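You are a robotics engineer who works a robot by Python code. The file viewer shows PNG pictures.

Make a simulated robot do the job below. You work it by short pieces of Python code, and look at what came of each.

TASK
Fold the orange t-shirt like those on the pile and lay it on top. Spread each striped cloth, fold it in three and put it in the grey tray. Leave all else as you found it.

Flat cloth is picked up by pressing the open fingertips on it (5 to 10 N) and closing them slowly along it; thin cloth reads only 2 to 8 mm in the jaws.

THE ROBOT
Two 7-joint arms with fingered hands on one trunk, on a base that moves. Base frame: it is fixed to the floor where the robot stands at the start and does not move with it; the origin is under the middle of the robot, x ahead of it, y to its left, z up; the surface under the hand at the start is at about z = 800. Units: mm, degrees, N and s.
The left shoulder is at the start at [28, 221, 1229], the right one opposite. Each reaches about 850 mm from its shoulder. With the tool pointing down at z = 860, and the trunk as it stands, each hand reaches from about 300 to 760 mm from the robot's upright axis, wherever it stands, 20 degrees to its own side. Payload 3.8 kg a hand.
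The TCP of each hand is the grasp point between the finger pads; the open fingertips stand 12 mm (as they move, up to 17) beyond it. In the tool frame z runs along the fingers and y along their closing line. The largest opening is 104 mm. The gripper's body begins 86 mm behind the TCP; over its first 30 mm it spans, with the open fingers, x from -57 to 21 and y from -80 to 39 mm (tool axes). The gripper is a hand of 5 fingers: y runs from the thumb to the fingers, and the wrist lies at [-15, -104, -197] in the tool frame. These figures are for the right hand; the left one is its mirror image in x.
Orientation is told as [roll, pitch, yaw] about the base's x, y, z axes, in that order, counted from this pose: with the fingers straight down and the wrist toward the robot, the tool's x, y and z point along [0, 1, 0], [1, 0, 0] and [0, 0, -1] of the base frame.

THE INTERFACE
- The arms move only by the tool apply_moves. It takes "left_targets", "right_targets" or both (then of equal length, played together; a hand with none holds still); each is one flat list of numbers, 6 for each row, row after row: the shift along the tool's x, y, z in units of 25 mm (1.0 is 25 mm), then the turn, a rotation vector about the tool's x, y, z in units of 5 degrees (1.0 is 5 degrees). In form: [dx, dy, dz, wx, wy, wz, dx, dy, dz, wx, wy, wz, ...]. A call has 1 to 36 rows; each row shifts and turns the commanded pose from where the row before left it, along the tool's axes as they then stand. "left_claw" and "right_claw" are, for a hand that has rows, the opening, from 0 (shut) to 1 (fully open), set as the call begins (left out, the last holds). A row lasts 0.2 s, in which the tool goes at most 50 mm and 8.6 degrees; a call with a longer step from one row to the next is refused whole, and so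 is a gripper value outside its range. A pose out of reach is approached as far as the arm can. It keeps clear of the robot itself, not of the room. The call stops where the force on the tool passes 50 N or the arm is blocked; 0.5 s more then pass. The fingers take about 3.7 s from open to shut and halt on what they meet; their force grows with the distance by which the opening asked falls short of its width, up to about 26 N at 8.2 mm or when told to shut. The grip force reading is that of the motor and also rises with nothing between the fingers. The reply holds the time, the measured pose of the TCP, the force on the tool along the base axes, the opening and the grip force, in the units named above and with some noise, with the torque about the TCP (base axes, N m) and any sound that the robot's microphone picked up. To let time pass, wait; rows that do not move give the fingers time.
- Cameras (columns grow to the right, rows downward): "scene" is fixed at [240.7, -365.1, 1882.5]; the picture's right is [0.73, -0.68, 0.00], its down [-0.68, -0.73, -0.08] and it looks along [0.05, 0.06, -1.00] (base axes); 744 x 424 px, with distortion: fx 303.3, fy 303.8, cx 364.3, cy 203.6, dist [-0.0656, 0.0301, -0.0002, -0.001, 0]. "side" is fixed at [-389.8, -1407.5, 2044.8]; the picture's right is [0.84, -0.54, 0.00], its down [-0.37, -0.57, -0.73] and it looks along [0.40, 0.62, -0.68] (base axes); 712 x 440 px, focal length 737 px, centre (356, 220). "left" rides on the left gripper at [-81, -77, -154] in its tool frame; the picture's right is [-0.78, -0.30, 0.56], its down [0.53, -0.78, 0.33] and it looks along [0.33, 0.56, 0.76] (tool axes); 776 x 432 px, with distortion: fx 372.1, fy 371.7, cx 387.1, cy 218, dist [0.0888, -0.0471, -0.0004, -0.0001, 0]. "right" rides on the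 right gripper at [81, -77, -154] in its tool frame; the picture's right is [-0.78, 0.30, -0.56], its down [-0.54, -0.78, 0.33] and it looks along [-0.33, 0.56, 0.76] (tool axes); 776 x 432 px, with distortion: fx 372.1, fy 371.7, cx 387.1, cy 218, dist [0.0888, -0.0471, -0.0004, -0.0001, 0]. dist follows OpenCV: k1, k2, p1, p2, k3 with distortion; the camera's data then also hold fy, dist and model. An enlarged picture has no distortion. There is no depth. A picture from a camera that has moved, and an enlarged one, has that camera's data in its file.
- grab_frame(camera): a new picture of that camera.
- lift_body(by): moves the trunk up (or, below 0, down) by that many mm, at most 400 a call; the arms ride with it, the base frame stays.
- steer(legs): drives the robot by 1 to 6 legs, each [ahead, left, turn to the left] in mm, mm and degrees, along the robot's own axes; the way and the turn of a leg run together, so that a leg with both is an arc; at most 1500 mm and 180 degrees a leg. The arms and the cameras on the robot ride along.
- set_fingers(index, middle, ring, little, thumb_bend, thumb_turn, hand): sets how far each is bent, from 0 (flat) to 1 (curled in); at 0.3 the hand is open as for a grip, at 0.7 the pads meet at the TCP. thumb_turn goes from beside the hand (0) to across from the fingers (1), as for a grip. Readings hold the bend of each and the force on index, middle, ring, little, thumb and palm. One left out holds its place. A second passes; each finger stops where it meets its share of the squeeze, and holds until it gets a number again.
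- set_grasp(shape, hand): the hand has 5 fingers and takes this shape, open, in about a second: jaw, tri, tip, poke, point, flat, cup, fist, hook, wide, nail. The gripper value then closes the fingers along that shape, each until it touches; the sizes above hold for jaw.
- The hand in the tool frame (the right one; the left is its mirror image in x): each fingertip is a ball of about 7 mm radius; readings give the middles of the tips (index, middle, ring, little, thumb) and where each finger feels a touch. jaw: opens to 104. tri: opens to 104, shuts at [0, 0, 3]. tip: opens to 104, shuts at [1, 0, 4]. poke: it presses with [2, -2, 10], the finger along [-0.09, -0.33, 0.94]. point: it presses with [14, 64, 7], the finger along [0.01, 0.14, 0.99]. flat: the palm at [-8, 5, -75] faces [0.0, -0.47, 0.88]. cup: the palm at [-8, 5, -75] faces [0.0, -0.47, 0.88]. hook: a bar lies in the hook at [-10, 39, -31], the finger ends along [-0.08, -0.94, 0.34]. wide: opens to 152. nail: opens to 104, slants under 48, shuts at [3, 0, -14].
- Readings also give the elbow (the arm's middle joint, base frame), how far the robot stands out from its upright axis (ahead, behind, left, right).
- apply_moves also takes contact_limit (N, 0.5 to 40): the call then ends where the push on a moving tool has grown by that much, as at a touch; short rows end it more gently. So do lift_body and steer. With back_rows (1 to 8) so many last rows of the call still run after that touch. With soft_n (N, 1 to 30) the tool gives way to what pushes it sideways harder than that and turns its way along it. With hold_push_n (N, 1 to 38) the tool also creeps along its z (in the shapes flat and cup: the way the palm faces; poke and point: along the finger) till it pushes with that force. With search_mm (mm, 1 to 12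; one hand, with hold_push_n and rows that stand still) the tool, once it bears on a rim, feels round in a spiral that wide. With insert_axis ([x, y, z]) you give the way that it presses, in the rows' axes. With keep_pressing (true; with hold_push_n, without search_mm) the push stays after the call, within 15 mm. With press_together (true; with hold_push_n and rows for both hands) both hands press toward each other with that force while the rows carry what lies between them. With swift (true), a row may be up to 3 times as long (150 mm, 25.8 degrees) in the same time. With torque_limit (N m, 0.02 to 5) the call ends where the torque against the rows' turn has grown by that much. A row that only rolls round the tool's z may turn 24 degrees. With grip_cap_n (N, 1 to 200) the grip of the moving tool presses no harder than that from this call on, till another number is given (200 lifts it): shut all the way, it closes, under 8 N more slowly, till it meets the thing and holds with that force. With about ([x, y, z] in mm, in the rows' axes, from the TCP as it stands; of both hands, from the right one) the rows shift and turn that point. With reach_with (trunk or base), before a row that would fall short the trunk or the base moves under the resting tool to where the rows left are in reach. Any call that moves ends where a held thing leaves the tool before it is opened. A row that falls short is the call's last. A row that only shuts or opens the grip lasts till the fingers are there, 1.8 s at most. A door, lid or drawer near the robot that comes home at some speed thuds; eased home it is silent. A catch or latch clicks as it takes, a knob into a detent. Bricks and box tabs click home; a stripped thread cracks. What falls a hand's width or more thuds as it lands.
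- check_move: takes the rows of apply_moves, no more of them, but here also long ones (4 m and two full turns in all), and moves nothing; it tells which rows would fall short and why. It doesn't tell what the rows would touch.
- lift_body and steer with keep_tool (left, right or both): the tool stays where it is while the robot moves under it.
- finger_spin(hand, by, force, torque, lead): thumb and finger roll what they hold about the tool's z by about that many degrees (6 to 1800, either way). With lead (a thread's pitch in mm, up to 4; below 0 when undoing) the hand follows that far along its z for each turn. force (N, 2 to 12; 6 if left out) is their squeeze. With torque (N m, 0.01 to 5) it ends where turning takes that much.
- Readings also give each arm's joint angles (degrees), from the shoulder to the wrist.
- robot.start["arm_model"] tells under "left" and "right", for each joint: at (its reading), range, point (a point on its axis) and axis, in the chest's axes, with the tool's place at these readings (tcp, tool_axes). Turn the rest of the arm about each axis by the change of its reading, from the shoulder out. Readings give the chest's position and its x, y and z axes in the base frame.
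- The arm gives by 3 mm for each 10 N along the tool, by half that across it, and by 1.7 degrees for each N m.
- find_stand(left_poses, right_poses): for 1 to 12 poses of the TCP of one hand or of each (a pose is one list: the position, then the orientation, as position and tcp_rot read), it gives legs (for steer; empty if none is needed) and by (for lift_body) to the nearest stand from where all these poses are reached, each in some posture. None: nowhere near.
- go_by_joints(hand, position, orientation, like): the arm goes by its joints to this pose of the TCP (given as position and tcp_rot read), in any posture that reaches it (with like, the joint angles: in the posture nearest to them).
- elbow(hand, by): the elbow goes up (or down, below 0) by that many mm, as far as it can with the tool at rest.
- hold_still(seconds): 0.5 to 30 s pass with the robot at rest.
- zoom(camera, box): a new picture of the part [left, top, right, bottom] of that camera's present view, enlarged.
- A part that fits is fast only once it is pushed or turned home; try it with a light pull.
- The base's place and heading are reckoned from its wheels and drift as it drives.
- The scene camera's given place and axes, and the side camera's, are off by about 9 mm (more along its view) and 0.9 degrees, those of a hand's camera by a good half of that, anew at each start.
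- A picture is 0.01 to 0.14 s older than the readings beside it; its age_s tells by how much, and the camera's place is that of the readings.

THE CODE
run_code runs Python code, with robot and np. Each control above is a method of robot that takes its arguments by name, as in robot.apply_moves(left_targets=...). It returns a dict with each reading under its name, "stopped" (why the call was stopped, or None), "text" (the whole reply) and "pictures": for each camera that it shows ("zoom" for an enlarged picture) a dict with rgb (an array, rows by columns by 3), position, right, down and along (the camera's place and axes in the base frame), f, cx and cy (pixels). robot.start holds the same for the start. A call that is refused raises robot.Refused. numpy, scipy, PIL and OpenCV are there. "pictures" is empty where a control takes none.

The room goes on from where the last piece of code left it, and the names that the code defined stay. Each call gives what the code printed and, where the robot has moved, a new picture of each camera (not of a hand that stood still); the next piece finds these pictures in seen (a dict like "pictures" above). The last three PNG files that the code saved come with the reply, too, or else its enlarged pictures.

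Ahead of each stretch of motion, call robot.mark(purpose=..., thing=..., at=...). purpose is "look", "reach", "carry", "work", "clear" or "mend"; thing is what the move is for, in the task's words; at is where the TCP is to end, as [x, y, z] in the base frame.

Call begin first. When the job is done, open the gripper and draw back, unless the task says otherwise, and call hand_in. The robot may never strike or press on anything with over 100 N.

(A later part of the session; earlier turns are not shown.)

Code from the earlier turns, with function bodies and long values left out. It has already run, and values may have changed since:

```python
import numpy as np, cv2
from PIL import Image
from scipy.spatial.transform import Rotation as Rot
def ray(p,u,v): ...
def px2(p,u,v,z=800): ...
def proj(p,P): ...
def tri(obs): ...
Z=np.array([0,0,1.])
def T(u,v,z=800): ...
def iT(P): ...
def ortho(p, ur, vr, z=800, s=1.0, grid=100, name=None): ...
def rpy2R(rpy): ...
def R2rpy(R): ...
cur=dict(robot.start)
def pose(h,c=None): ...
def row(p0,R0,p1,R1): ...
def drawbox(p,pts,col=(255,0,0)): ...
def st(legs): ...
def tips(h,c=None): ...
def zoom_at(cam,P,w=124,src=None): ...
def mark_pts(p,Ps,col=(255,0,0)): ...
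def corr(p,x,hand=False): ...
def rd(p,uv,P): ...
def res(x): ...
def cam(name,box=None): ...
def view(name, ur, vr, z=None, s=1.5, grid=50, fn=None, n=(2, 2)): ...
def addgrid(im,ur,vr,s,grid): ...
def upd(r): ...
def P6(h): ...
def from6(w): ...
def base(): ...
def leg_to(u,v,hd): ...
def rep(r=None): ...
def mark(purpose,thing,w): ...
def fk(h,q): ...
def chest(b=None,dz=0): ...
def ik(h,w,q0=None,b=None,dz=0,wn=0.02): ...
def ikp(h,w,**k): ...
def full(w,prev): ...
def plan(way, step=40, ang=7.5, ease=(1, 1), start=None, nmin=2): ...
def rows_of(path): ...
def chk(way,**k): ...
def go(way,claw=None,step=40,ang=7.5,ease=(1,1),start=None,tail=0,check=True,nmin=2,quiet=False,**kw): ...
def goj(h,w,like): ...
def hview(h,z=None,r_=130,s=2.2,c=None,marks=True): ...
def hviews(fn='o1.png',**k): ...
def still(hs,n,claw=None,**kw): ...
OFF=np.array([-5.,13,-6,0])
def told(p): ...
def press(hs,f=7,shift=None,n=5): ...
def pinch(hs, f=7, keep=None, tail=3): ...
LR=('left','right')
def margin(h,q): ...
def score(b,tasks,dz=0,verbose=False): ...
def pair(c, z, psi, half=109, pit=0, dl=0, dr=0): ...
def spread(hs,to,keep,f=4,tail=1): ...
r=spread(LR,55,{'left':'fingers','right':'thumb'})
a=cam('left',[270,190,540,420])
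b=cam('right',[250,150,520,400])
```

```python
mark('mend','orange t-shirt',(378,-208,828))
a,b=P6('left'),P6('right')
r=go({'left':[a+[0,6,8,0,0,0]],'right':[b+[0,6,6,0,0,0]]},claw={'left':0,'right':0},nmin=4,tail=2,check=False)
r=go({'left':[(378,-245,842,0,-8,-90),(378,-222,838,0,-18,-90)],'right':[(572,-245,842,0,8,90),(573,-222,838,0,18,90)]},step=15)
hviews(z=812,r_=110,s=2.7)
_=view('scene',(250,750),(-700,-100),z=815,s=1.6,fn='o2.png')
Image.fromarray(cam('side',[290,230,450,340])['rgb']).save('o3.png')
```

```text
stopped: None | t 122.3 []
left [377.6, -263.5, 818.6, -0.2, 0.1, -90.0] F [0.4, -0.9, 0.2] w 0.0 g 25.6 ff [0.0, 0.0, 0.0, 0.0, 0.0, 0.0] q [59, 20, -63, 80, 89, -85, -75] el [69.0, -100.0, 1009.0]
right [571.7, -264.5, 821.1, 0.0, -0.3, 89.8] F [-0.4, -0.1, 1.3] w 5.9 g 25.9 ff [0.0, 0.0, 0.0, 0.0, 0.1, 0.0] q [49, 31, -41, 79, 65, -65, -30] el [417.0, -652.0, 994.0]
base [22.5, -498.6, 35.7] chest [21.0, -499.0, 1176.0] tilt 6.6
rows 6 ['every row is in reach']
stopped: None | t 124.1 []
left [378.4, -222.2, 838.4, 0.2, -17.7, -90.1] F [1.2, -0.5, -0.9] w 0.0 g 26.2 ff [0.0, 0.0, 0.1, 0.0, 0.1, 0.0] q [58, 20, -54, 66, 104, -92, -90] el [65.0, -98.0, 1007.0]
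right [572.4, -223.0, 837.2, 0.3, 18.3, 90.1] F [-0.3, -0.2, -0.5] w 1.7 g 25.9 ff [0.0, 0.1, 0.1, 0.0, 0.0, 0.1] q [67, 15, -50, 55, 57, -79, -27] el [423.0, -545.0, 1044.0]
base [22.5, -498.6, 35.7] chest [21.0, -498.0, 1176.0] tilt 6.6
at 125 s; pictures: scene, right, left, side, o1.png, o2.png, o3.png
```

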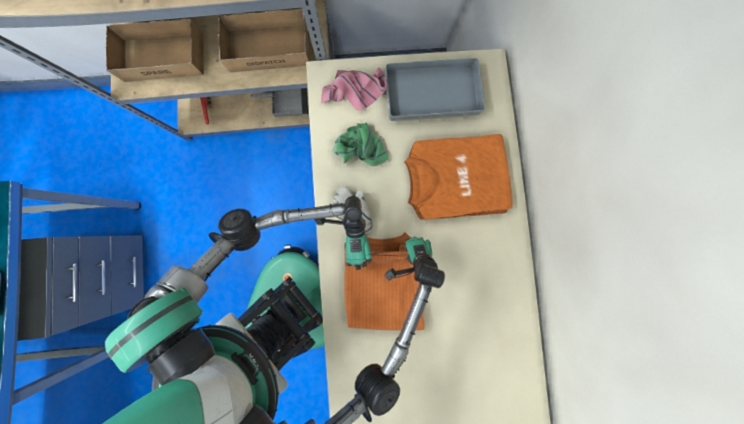

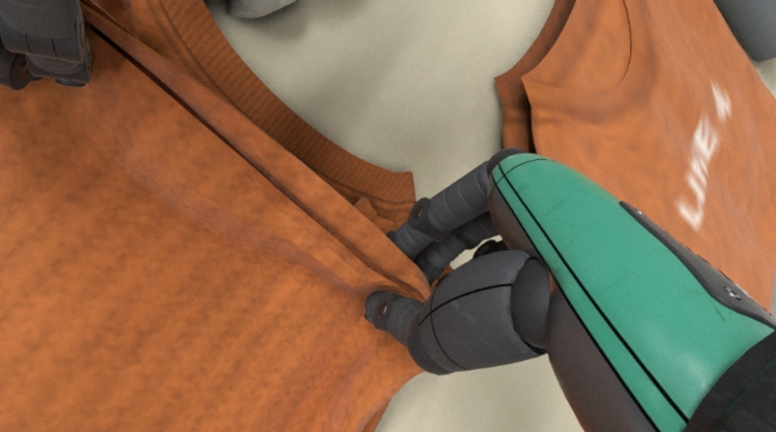

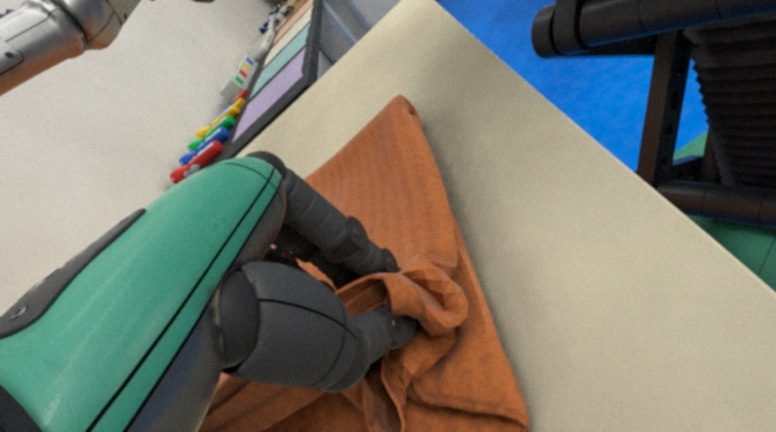

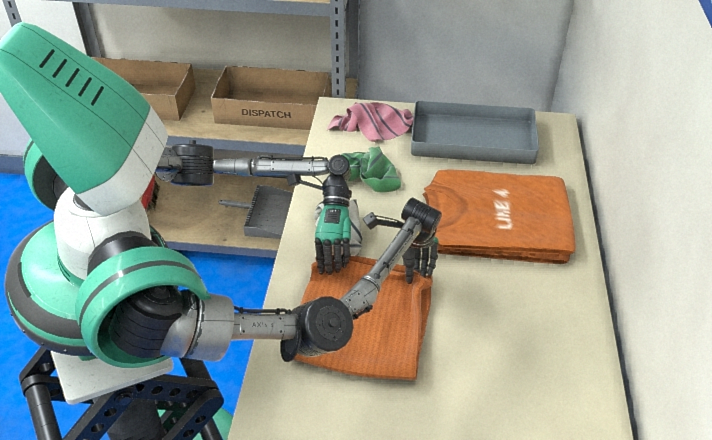

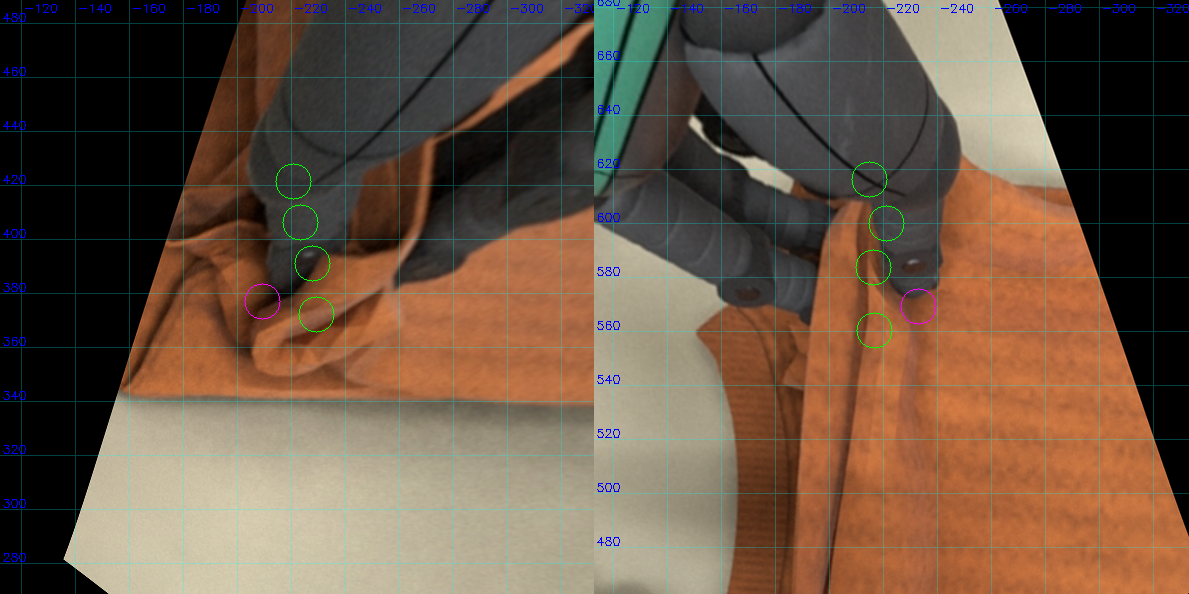

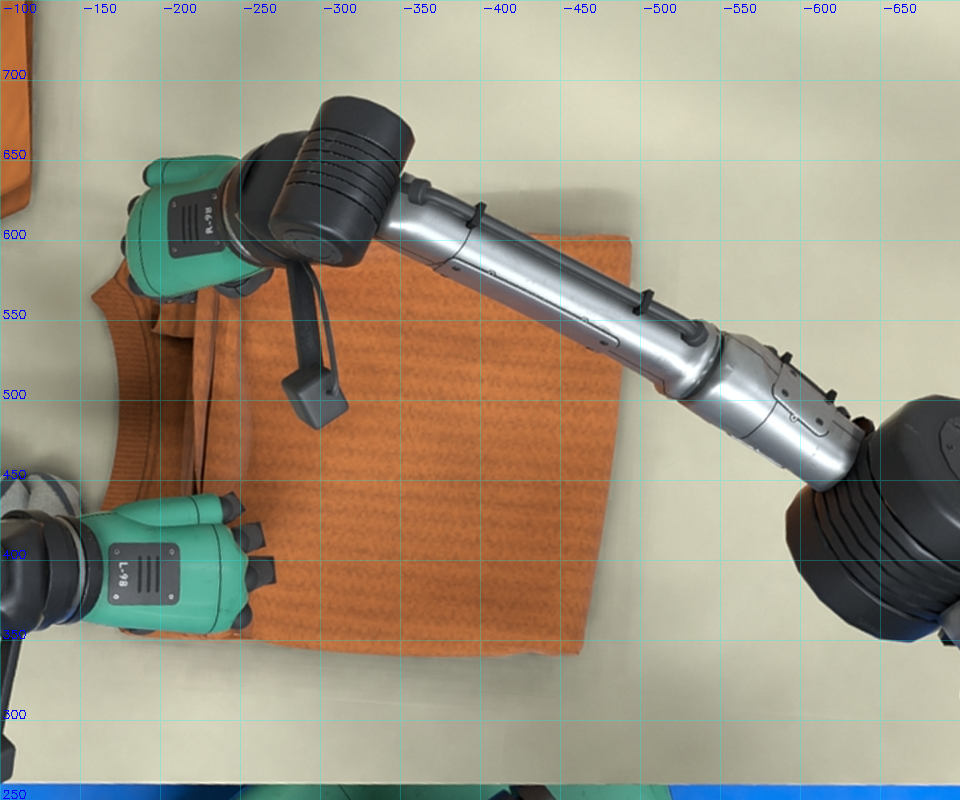

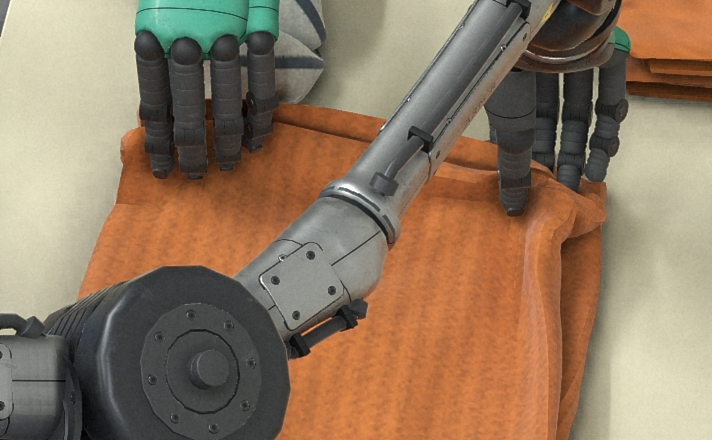

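```python
mark('mend','orange t-shirt',(371,-280,835))
r=go({'left':[(376,-240,880,0,-15,-92),(370,-290,925,0,-15,-94)],'right':[(570,-246,880,0,15,88),(564,-300,925,0,10,86)]},step=25)
Image.fromarray(cam('side',[270,200,480,400])['rgb']).save('o3.png')
```

```text
rows 7 ['every row is in reach']
stopped: None | t 127.2 []
left [370.4, -288.7, 924.7, 0.1, -15.6, -94.2] F [1.1, -0.5, -0.7] w 0.0 g 25.6 ff [0.0, 0.0, 0.1, 0.1, 0.1, 0.0] q [61, 20, -54, 83, 105, -93, -74] el [76.0, -94.0, 1023.0]
right [563.8, -299.5, 925.1, -0.4, 10.0, 86.2] F [-0.3, 0.3, -0.2] w 0.7 g 26.5 ff [0.1, 0.1, 0.0, 0.1, 0.0, 0.0] q [58, 35, -40, 89, 63, -85, -16] el [442.0, -653.0, 1034.0]
base [22.4, -498.5, 35.7] chest [21.0, -498.0, 1176.0] tilt 6.6
at 127 s; pictures: scene, right, left, side, o3.png
```

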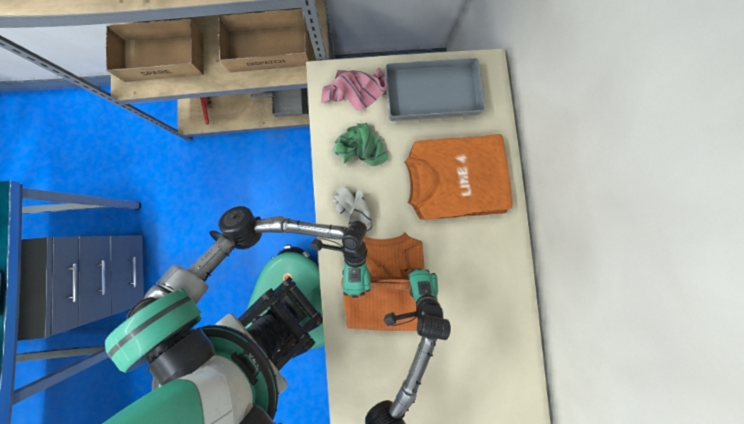

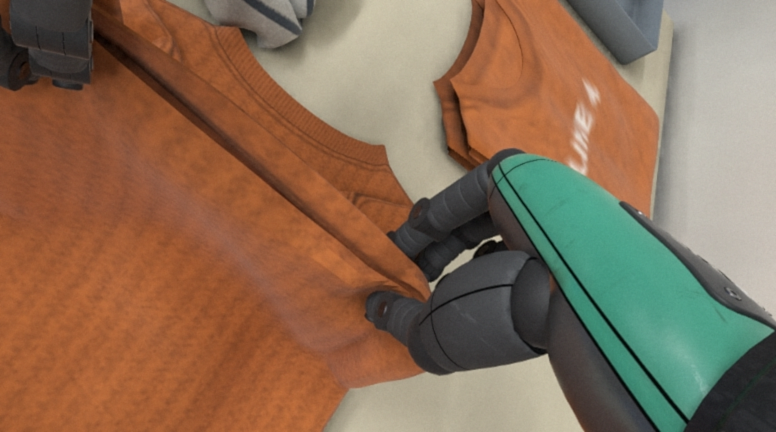

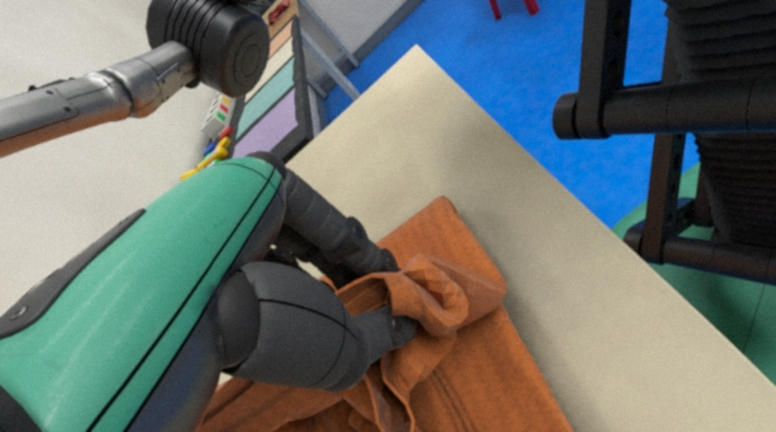

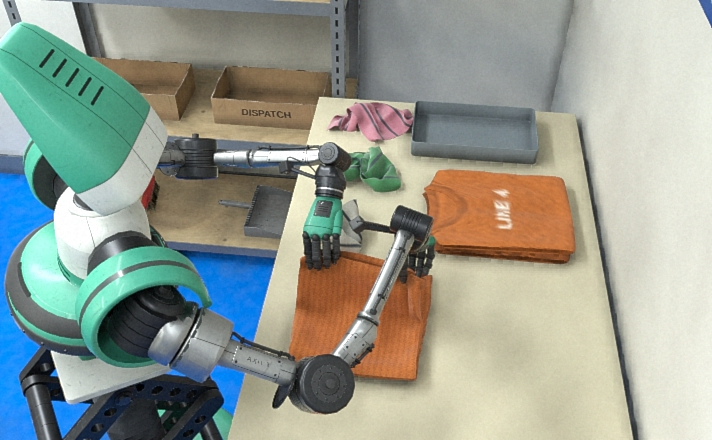

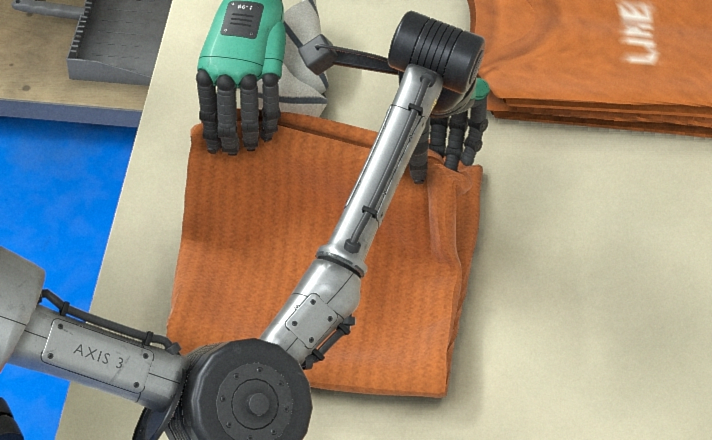

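```python
r=go({'left':[(360,-385,1000,0,-15,-95),(346,-495,1022,0,-12,-96)],'right':[(553,-392,1000,0,5,85),(540,-500,1022,0,0,84)]},step=30)
_=view('scene',(250,750),(-700,-100),z=808,s=1.6,fn='o2.png')
Image.fromarray(cam('side',[250,230,480,440])['rgb']).save('o3.png')
```

```text
rows 10 ['every row is in reach']
stopped: None | t 130.1 []
left [346.0, -497.0, 1021.2, -0.0, -11.7, -96.2] F [1.0, -0.1, -0.8] w 0.0 g 26.3 ff [0.0, 0.0, 0.0, 0.0, 0.0, 0.0] q [70, 1, -62, 97, 98, -83, -42] el [154.0, -158.0, 1053.0]
right [538.6, -499.9, 1021.4, 0.0, -0.1, 83.7] F [-0.3, 0.3, -0.1] w 0.0 g 26.2 ff [0.1, 0.1, 0.1, 0.1, 0.1, 0.0] q [10, 75, 12, 119, 97, -76, -20] el [375.0, -865.0, 1102.0]
base [22.4, -498.5, 35.7] chest [21.0, -499.0, 1176.0] tilt 6.6
at 131 s; pictures: scene, right, left, side, o2.png, o3.png
```

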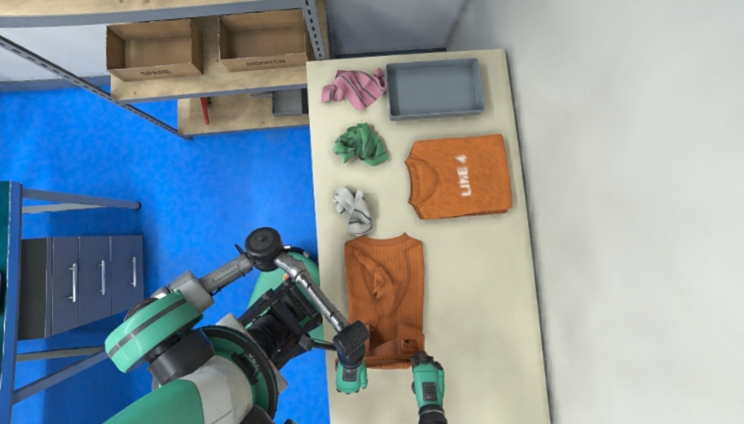

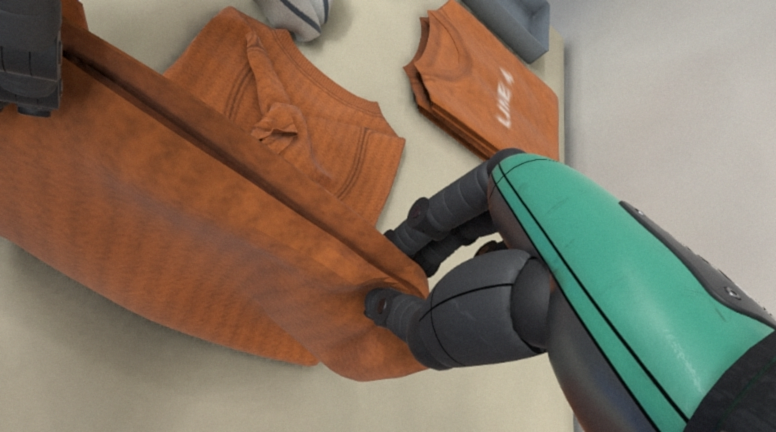

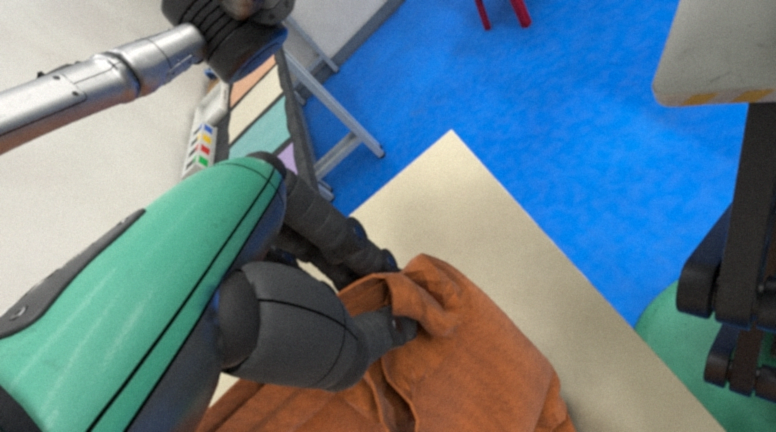

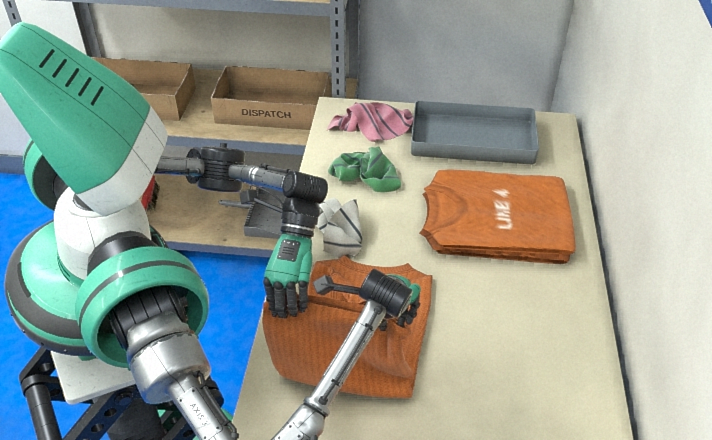

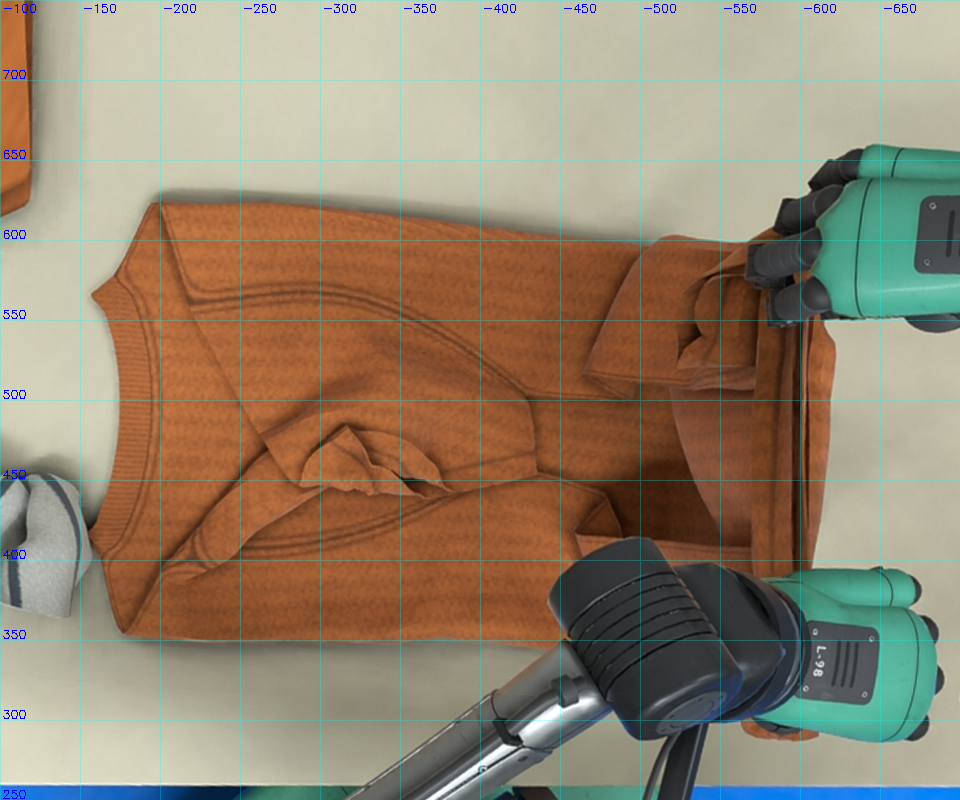

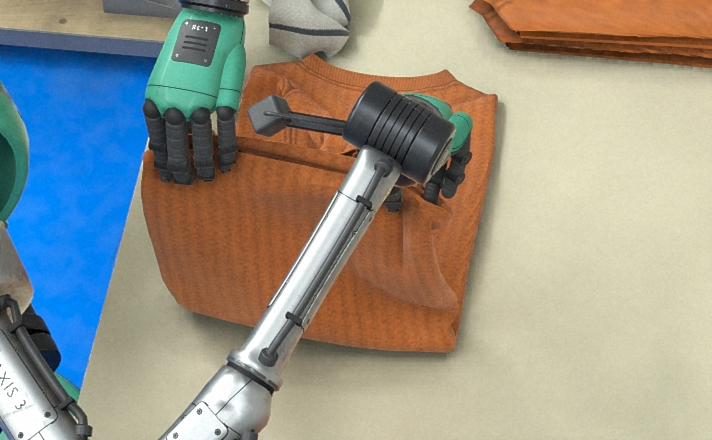

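```python
r=go({'left':[(358,-400,962,0,-18,-95),(368,-320,888,0,-22,-95),(373,-272,838,0,-25,-95)],'right':[(551,-408,962,0,8,85),(561,-329,888,0,16,85),(567,-281,838,0,22,85)]},step=28)
_=view('scene',(250,750),(-700,-100),z=815,s=1.6,fn='o2.png')
Image.fromarray(cam('side',[250,210,480,420])['rgb']).save('o3.png')
```

```text
rows 13 ['every row is in reach']
stopped: None | t 133.9 []
left [371.8, -271.1, 837.6, -0.2, -24.9, -94.8] F [1.3, -0.8, -0.9] w 0.0 g 25.6 ff [0.0, 0.0, 0.0, 0.0, 0.0, 0.0] q [56, 16, -55, 65, 108, -94, -92] el [74.0, -115.0, 996.0]
right [566.9, -281.2, 838.8, 0.4, 22.1, 85.1] F [0.1, 0.1, 0.5] w 0.0 g 25.6 ff [0.0, 0.1, 0.0, 0.0, 0.0, 0.0] q [62, 24, -50, 70, 57, -85, -18] el [433.0, -597.0, 1029.0]
base [22.5, -498.6, 35.7] chest [21.0, -498.0, 1176.0] tilt 6.6
at 135 s; pictures: scene, right, left, side, o2.png, o3.png
```

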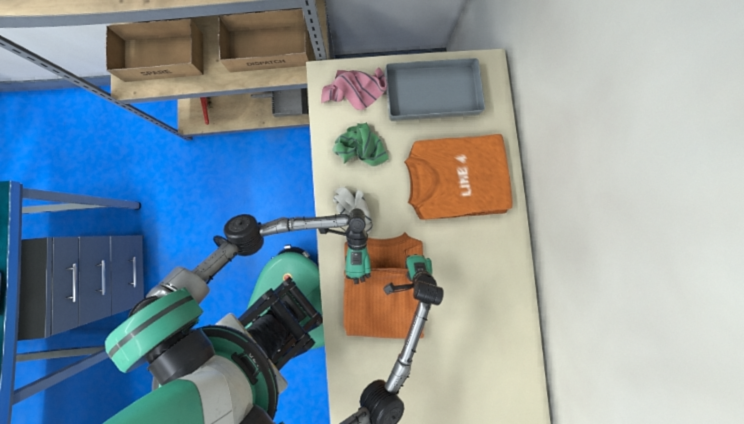

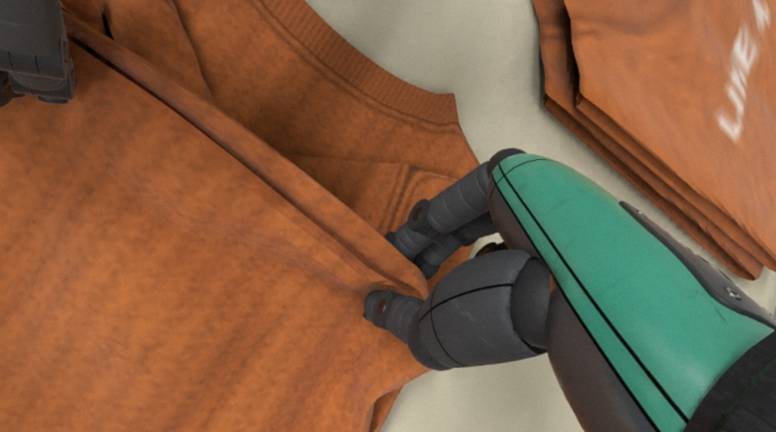

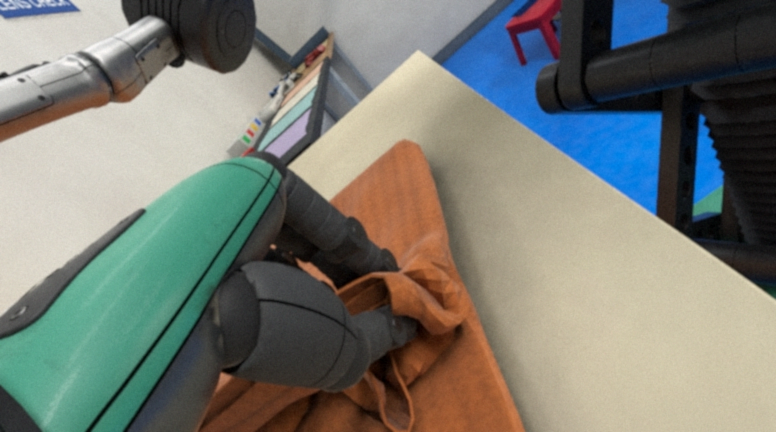

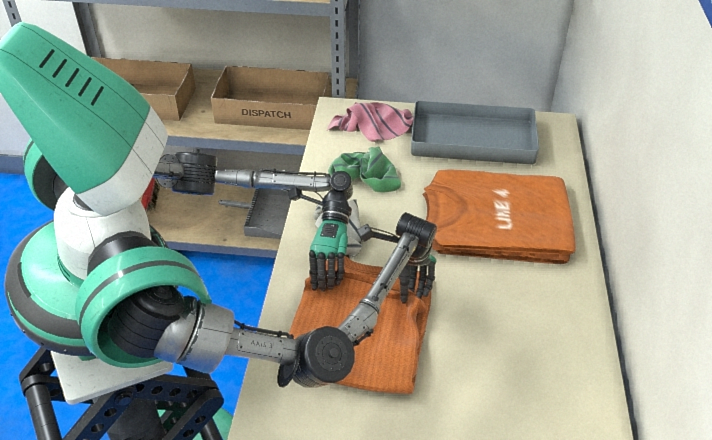

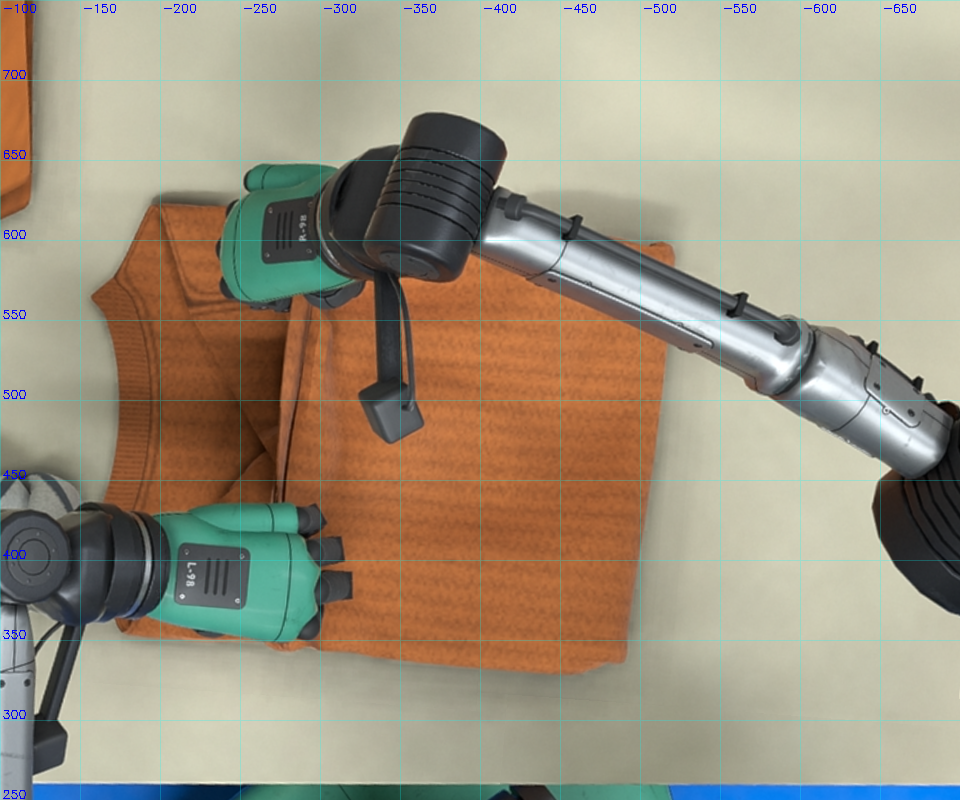

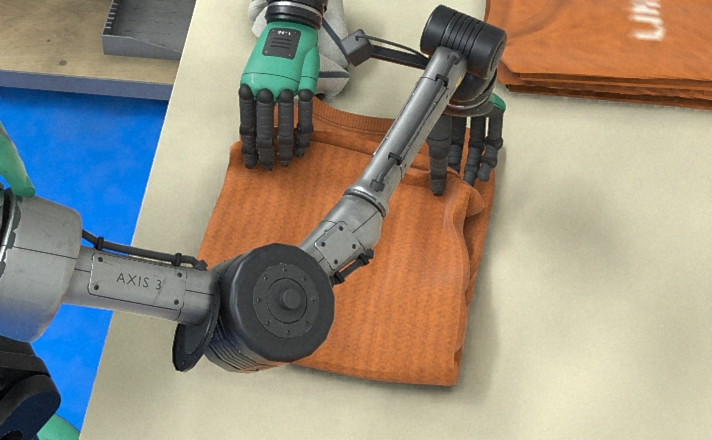

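```python
mark('clear','orange t-shirt',(380,-215,900))
r=still(LR,3,claw={'left':0.25,'right':0.25})
r=go({'left':[(376,-235,838,0,-15,-95),(379,-205,846,0,-5,-95),(385,-235,905,0,0,-80)],'right':[(571,-245,838,0,12,85),(574,-215,846,0,3,85),(580,-245,905,0,0,85)]},step=25)
_=view('scene',(250,750),(-700,-100),z=815,s=1.6,fn='o2.png')
Image.fromarray(cam('side',[250,210,480,420])['rgb']).save('o3.png')
hviews(z=815,r_=130,s=2.3,marks=False)
```

```text
rows 8 ['every row is in reach']
stopped: None | t 139.3 []
left [385.1, -234.7, 905.9, -0.1, -0.1, -80.0] F [0.3, 0.1, -0.6] w 25.4 g 0.1 ff [0.0, 0.1, 0.0, 0.0, 0.1, 0.1] q [65, 25, -58, 87, 93, -87, -62] el [63.0, -74.0, 1041.0]
right [579.7, -245.8, 905.3, -0.2, -0.2, 84.8] F [0.4, 0.4, 0.3] w 27.7 g 0.1 ff [0.0, 0.1, 0.0, 0.0, 0.0, 0.0] q [57, 30, -41, 82, 63, -72, -19] el [435.0, -634.0, 1023.0]
base [22.5, -498.6, 35.7] chest [21.0, -498.0, 1177.0] tilt 6.5
at 139 s; pictures: scene, right, left, side, o2.png, o3.png, o1.png
```

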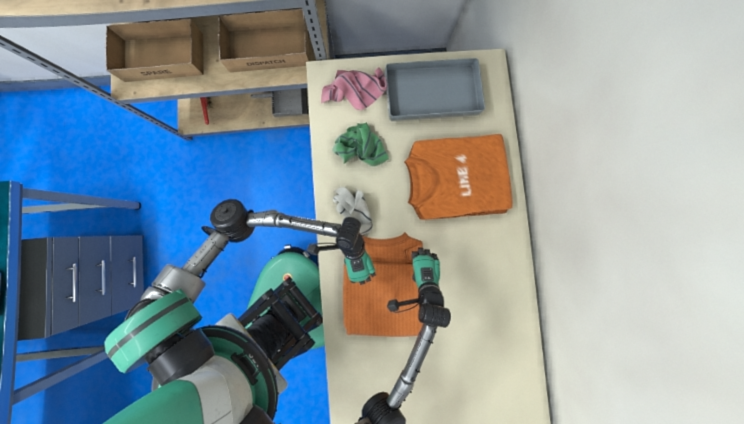

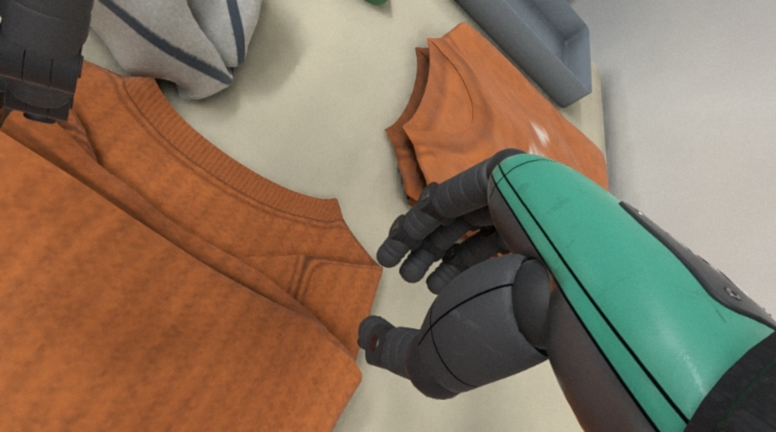

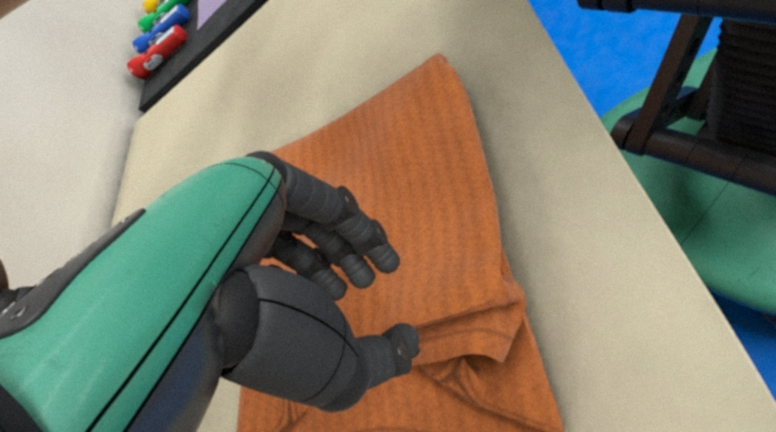

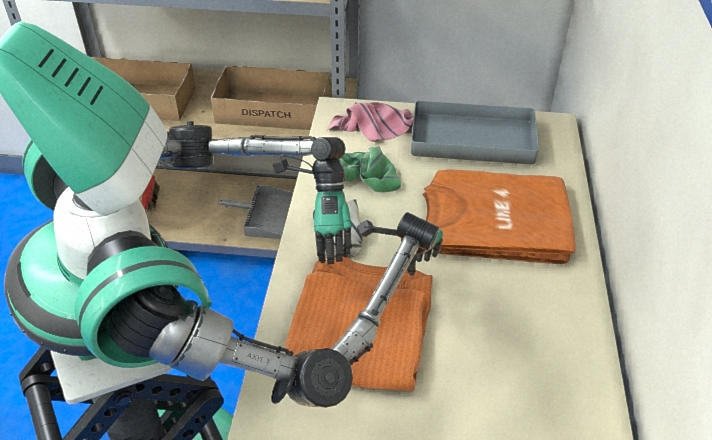

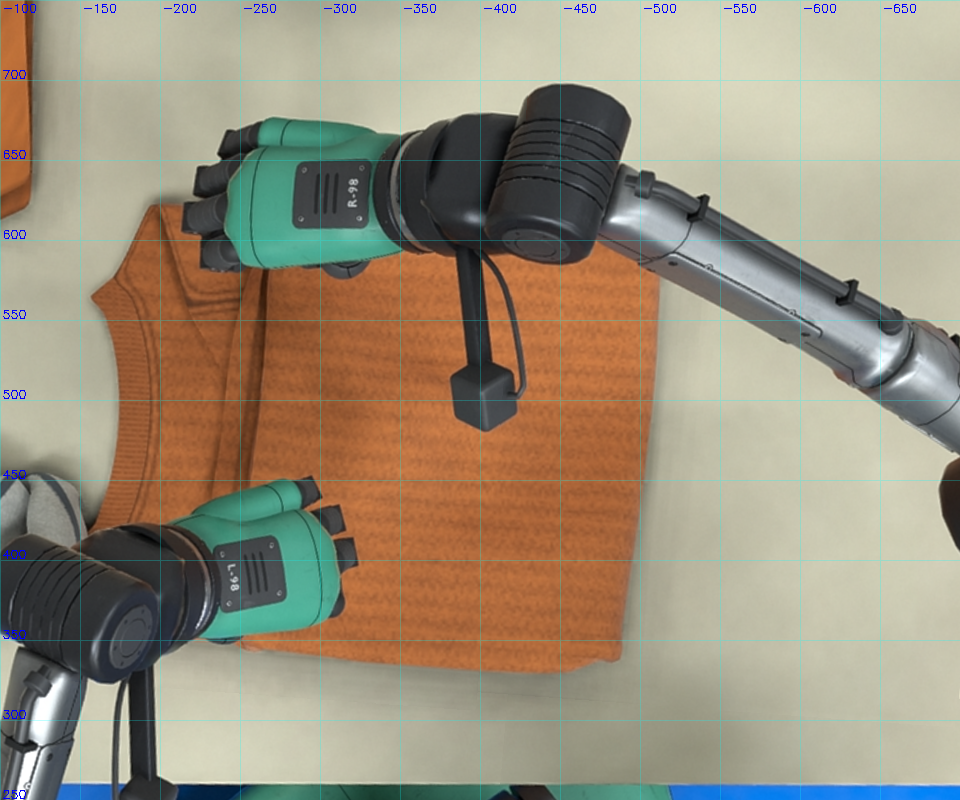

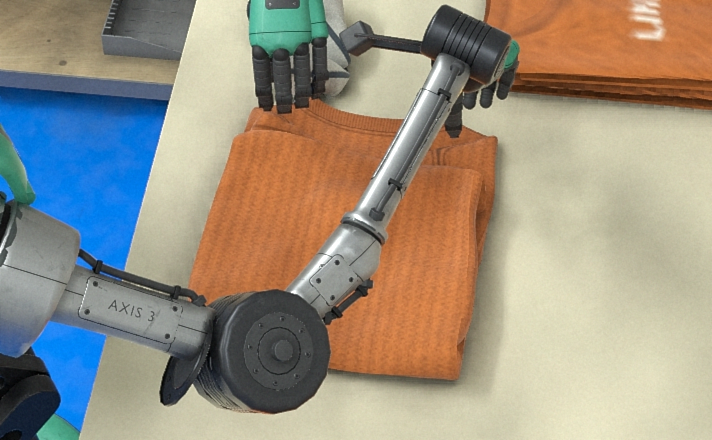

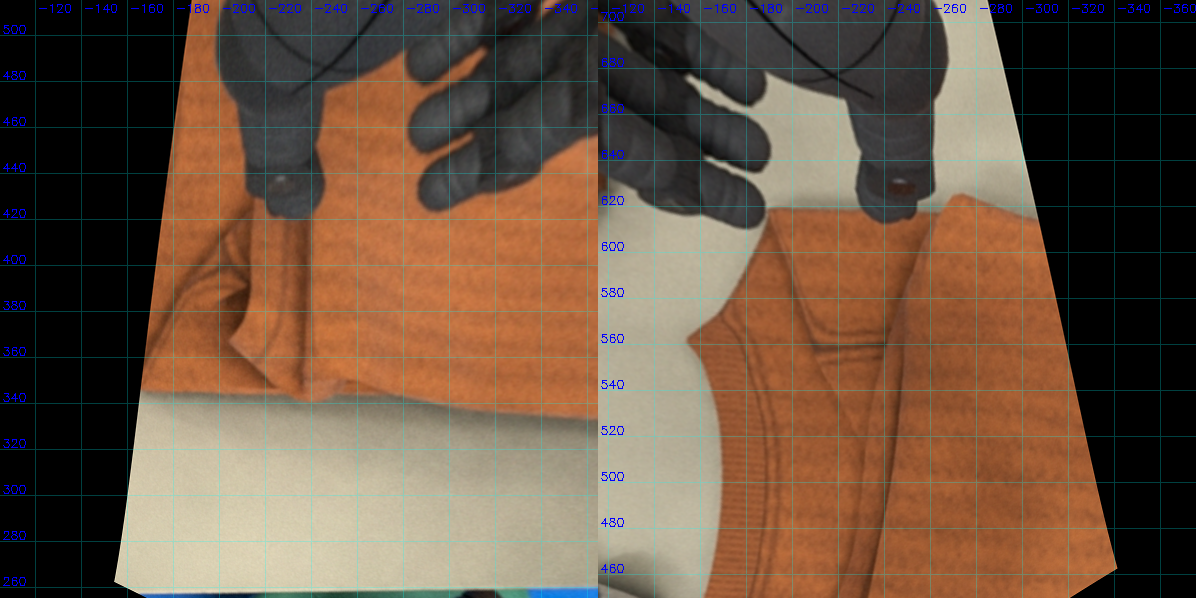

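```python
OFF[:]=[-2,14,-6,0]
def chest(b=None,dz=0):
    Cp=np.array(cur['chest position'],float);CR=np.array(cur['chest axes'],float).T
    y=CR[:,1];fw=np.cross(y,Z);Cp=Cp+fw*(-0.26*dz)+[0,0,dz];CR=Rot.from_rotvec(y*np.radians(-0.053*dz)).as_matrix()@CR
    if b is not None:
        b0=base();Rz=Rot.from_euler('z',b[2]-b0[2],degrees=True).as_matrix()
        Cp=T(b[0],b[1],0)+Rz@(Cp-T(b0[0],b0[1],0));CR=Rz@CR
    return Cp,CR
def fl(w): return tuple(round(float(a),1) for a in w)
for dl in (-20,-35):
    tasks=[]
    for c_,zz,psi,pit in [((467,-475),815,84,-10),((475,-430),930,84,-15),((495,-370),1050,80,-25),((510,-310),1160,68,-38),((490,-200),1245,36,-50)]:
        a,b=pair(c_,zz,psi,half=100,pit=pit,dl=dl);tasks+=[('left',fl(a)),('right',fl(b))]
    print(dl,score(None,tasks,verbose=(dl==-35)))
tasks=[]
for c_,zz,pit in [((600,36),1245,-50),((600,36),1190,-50),((750,36),1040,-40),((860,36),930,-30),((935,36),862,-25)]:
    a,b=pair(c_,zz,0,half=100,pit=pit,dl=-30);tasks+=[('left',fl(a)),('right',fl(b))]
print(score((110,36,0),tasks,dz=-95,verbose=True))
```

```text
-20 [ -0.  39. -22.  34.   3.  34.   5.  29.  20.  16.]
left (367.5, -464.5, 815.0, 0.0, -10.0, 49.0) 0 [10, -17, -72, 94, -49, -101, 71] [11.0, -370.0, 902.0]
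right (566.5, -485.5, 815.0, 0.0, -10.0, 84.0) 0 [0, 40, 10, 105, 76, -69, -50] [297.0, -808.0, 950.0]
left (375.5, -419.5, 930.0, 0.0, -15.0, 49.0) 0 [15, -20, -68, 107, -55, -108, 55] [37.0, -371.0, 912.0]
right (574.5, -440.5, 930.0, 0.0, -15.0, 84.0) 0 [13, 42, 9, 110, 78, -75, -37] [341.0, -786.0, 963.0]
left (396.5, -352.6, 1050.0, 0.0, -25.0, 45.0) 0 [114, -1, -97, 117, 51, -112, 120] [170.0, -159.0, 1256.0]
right (593.5, -387.4, 1050.0, 0.0, -25.0, 80.0) 0 [30, 43, 4, 110, 79, -73, -24] [390.0, -752.0, 989.0]
left (417.3, -272.5, 1160.0, 0.0, -38.0, 33.0) 0 [47, -10, -47, 127, -30, -104, 29] [129.0, -238.0, 970.0]
right (602.7, -347.5, 1160.0, 0.0, -38.0, 68.0) 0 [41, 40, 1, 115, 65, -67, -5] [414.0, -719.0, 1004.0]
left (431.2, -119.1, 1245.0, 0.0, -50.0, 1.0) 0 [55, 23, -15, 120, 43, -66, 10] [42.0, -80.0, 1012.0]
right (548.8, -280.9, 1245.0, 0.0, -50.0, 36.0) 0 [54, 15, -20, 128, -2, -86, 25] [406.0, -574.0, 1001.0]
-35 [ 6. 39.  3. 34.  3. 34. 11. 29. 24. 16.]
left (600.0, 136.0, 1245.0, 0.0, -50.0, -30.0) 0 [76, 28, -11, 128, 48, -85, 24] [422.0, 388.0, 989.0]
right (600.0, -64.0, 1245.0, 0.0, -50.0, 0.0) 0 [78, -2, -20, 130, -9, -110, 14] [450.0, -163.0, 981.0]
left (600.0, 136.0, 1190.0, 0.0, -50.0, -30.0) 0 [64, 29, -9, 135, 45, -81, 23] [394.0, 395.0, 938.0]
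right (600.0, -64.0, 1190.0, 0.0, -50.0, 0.0) 0 [65, -1, -22, 137, -13, -105, 15] [424.0, -168.0, 923.0]
left (750.0, 136.0, 1040.0, 0.0, -40.0, -30.0) 0 [53, 22, -16, 109, 40, -62, 3] [375.0, 362.0, 889.0]
right (750.0, -64.0, 1040.0, 0.0, -40.0, 0.0) 0 [53, 10, -24, 114, -6, -78, 27] [385.0, -225.0, 875.0]
left (860.0, 136.0, 930.0, 0.0, -30.0, -30.0) 0 [62, 13, -20, 74, 43, -53, -15] [412.0, 316.0, 914.0]
right (860.0, -64.0, 930.0, 0.0, -30.0, 0.0) 0 [59, 6, -25, 81, -3, -61, 27] [407.0, -205.0, 898.0]
left (935.0, 136.0, 862.0, 0.0, -25.0, -30.0) 0 [84, 2, -19, 20, 56, -38, -43] [460.0, 257.0, 1014.0]
right (935.0, -64.0, 862.0, 0.0, -25.0, 0.0) 0 [73, 0, -26, 43, -1, -43, 26] [442.0, -169.0, 959.0]
[16.  5.  9.  7. 35. 30. 36. 29. -0. 23.]
at 139 s; pictures: none, as the robot has not moved
```

```python
for ly in (45,55):
    Lw=[(400,-330,915,0,-5,-30),(385,-430,885,0,-8,ly-15),(368,-464,822,0,-10,ly),(385,-420,930,0,-15,ly-12),(410,-350,1050,0,-25,ly-25),(425,-260,1160,0,-38,ly-35),(431,-119,1245,0,-50,ly-48)]
    Rw=[(585,-350,905,0,-3,85),(575,-460,880,0,-8,84),(566,-486,822,0,-10,84),(583,-441,930,0,-15,84),(607,-385,1050,0,-25,80),(610,-335,1160,0,-38,68),(549,-281,1245,0,-50,36)]
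    chk({'left':Lw[:3],'right':Rw[:3]},step=45,ang=8.3);chk({'left':Lw,'right':Rw},step=45,ang=8.3)
```

```text
rows 18 ['every row is in reach']
rows 31 ['every row is in reach']
rows 19 ['every row is in reach']
rows 32 ['every row is in reach']
at 139 s; pictures: scene, side
```

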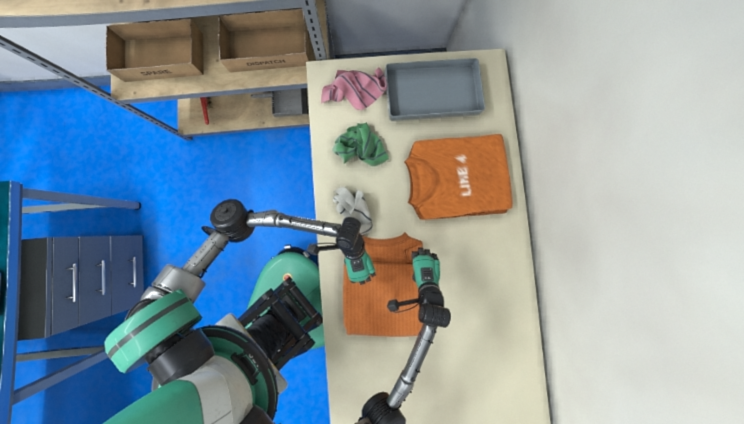

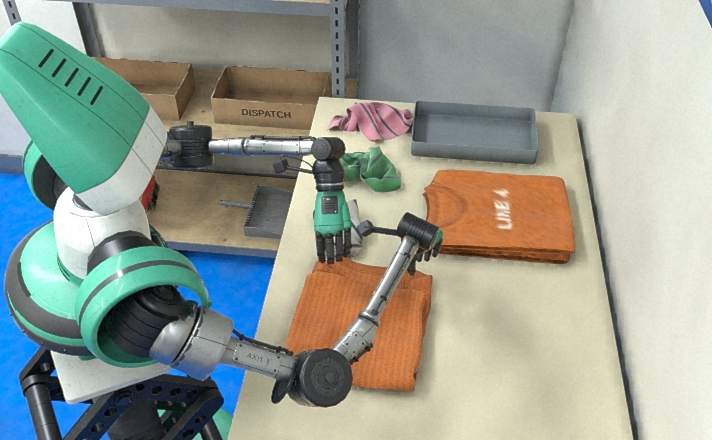

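```python
mark('reach','orange t-shirt',(566,-486,818))
r=go({'left':[(400,-330,915,0,-5,-30),(385,-425,890,0,-8,40),(370,-460,850,0,-10,55)],'right':[(585,-350,905,0,-3,85),(575,-455,885,0,-8,84),(566,-482,850,0,-10,84)]},claw={'left':0.42,'right':0.42},step=45,ang=8.3)
hviews(z=812,r_=100,s=3.0)
_=view('scene',(250,750),(-700,-100),z=815,s=1.6,fn='o2.png')
```

```text
rows 19 ['every row is in reach']
stopped: None | t 144.0 []
left [369.2, -460.4, 849.2, -0.1, -10.0, 54.7] F [0.0, 0.5, 0.0] w 42.9 g 0.0 ff [0.0, 0.0, 0.1, 0.0, 0.0, 0.0] q [78, -19, -106, 94, 38, -115, 130] el [199.0, -248.0, 1081.0]
right [567.0, -481.0, 849.6, -0.2, -10.1, 84.2] F [-0.2, 0.1, 0.1] w 43.9 g 0.2 ff [0.0, 0.0, 0.1, 0.0, 0.0, 0.0] q [-1, 70, -5, 108, 98, -46, -44] el [356.0, -868.0, 1069.0]
base [22.4, -498.5, 35.7] chest [22.0, -499.0, 1176.0] tilt 6.6
at 144 s; pictures: scene, right, left, side, o1.png, o2.png
```

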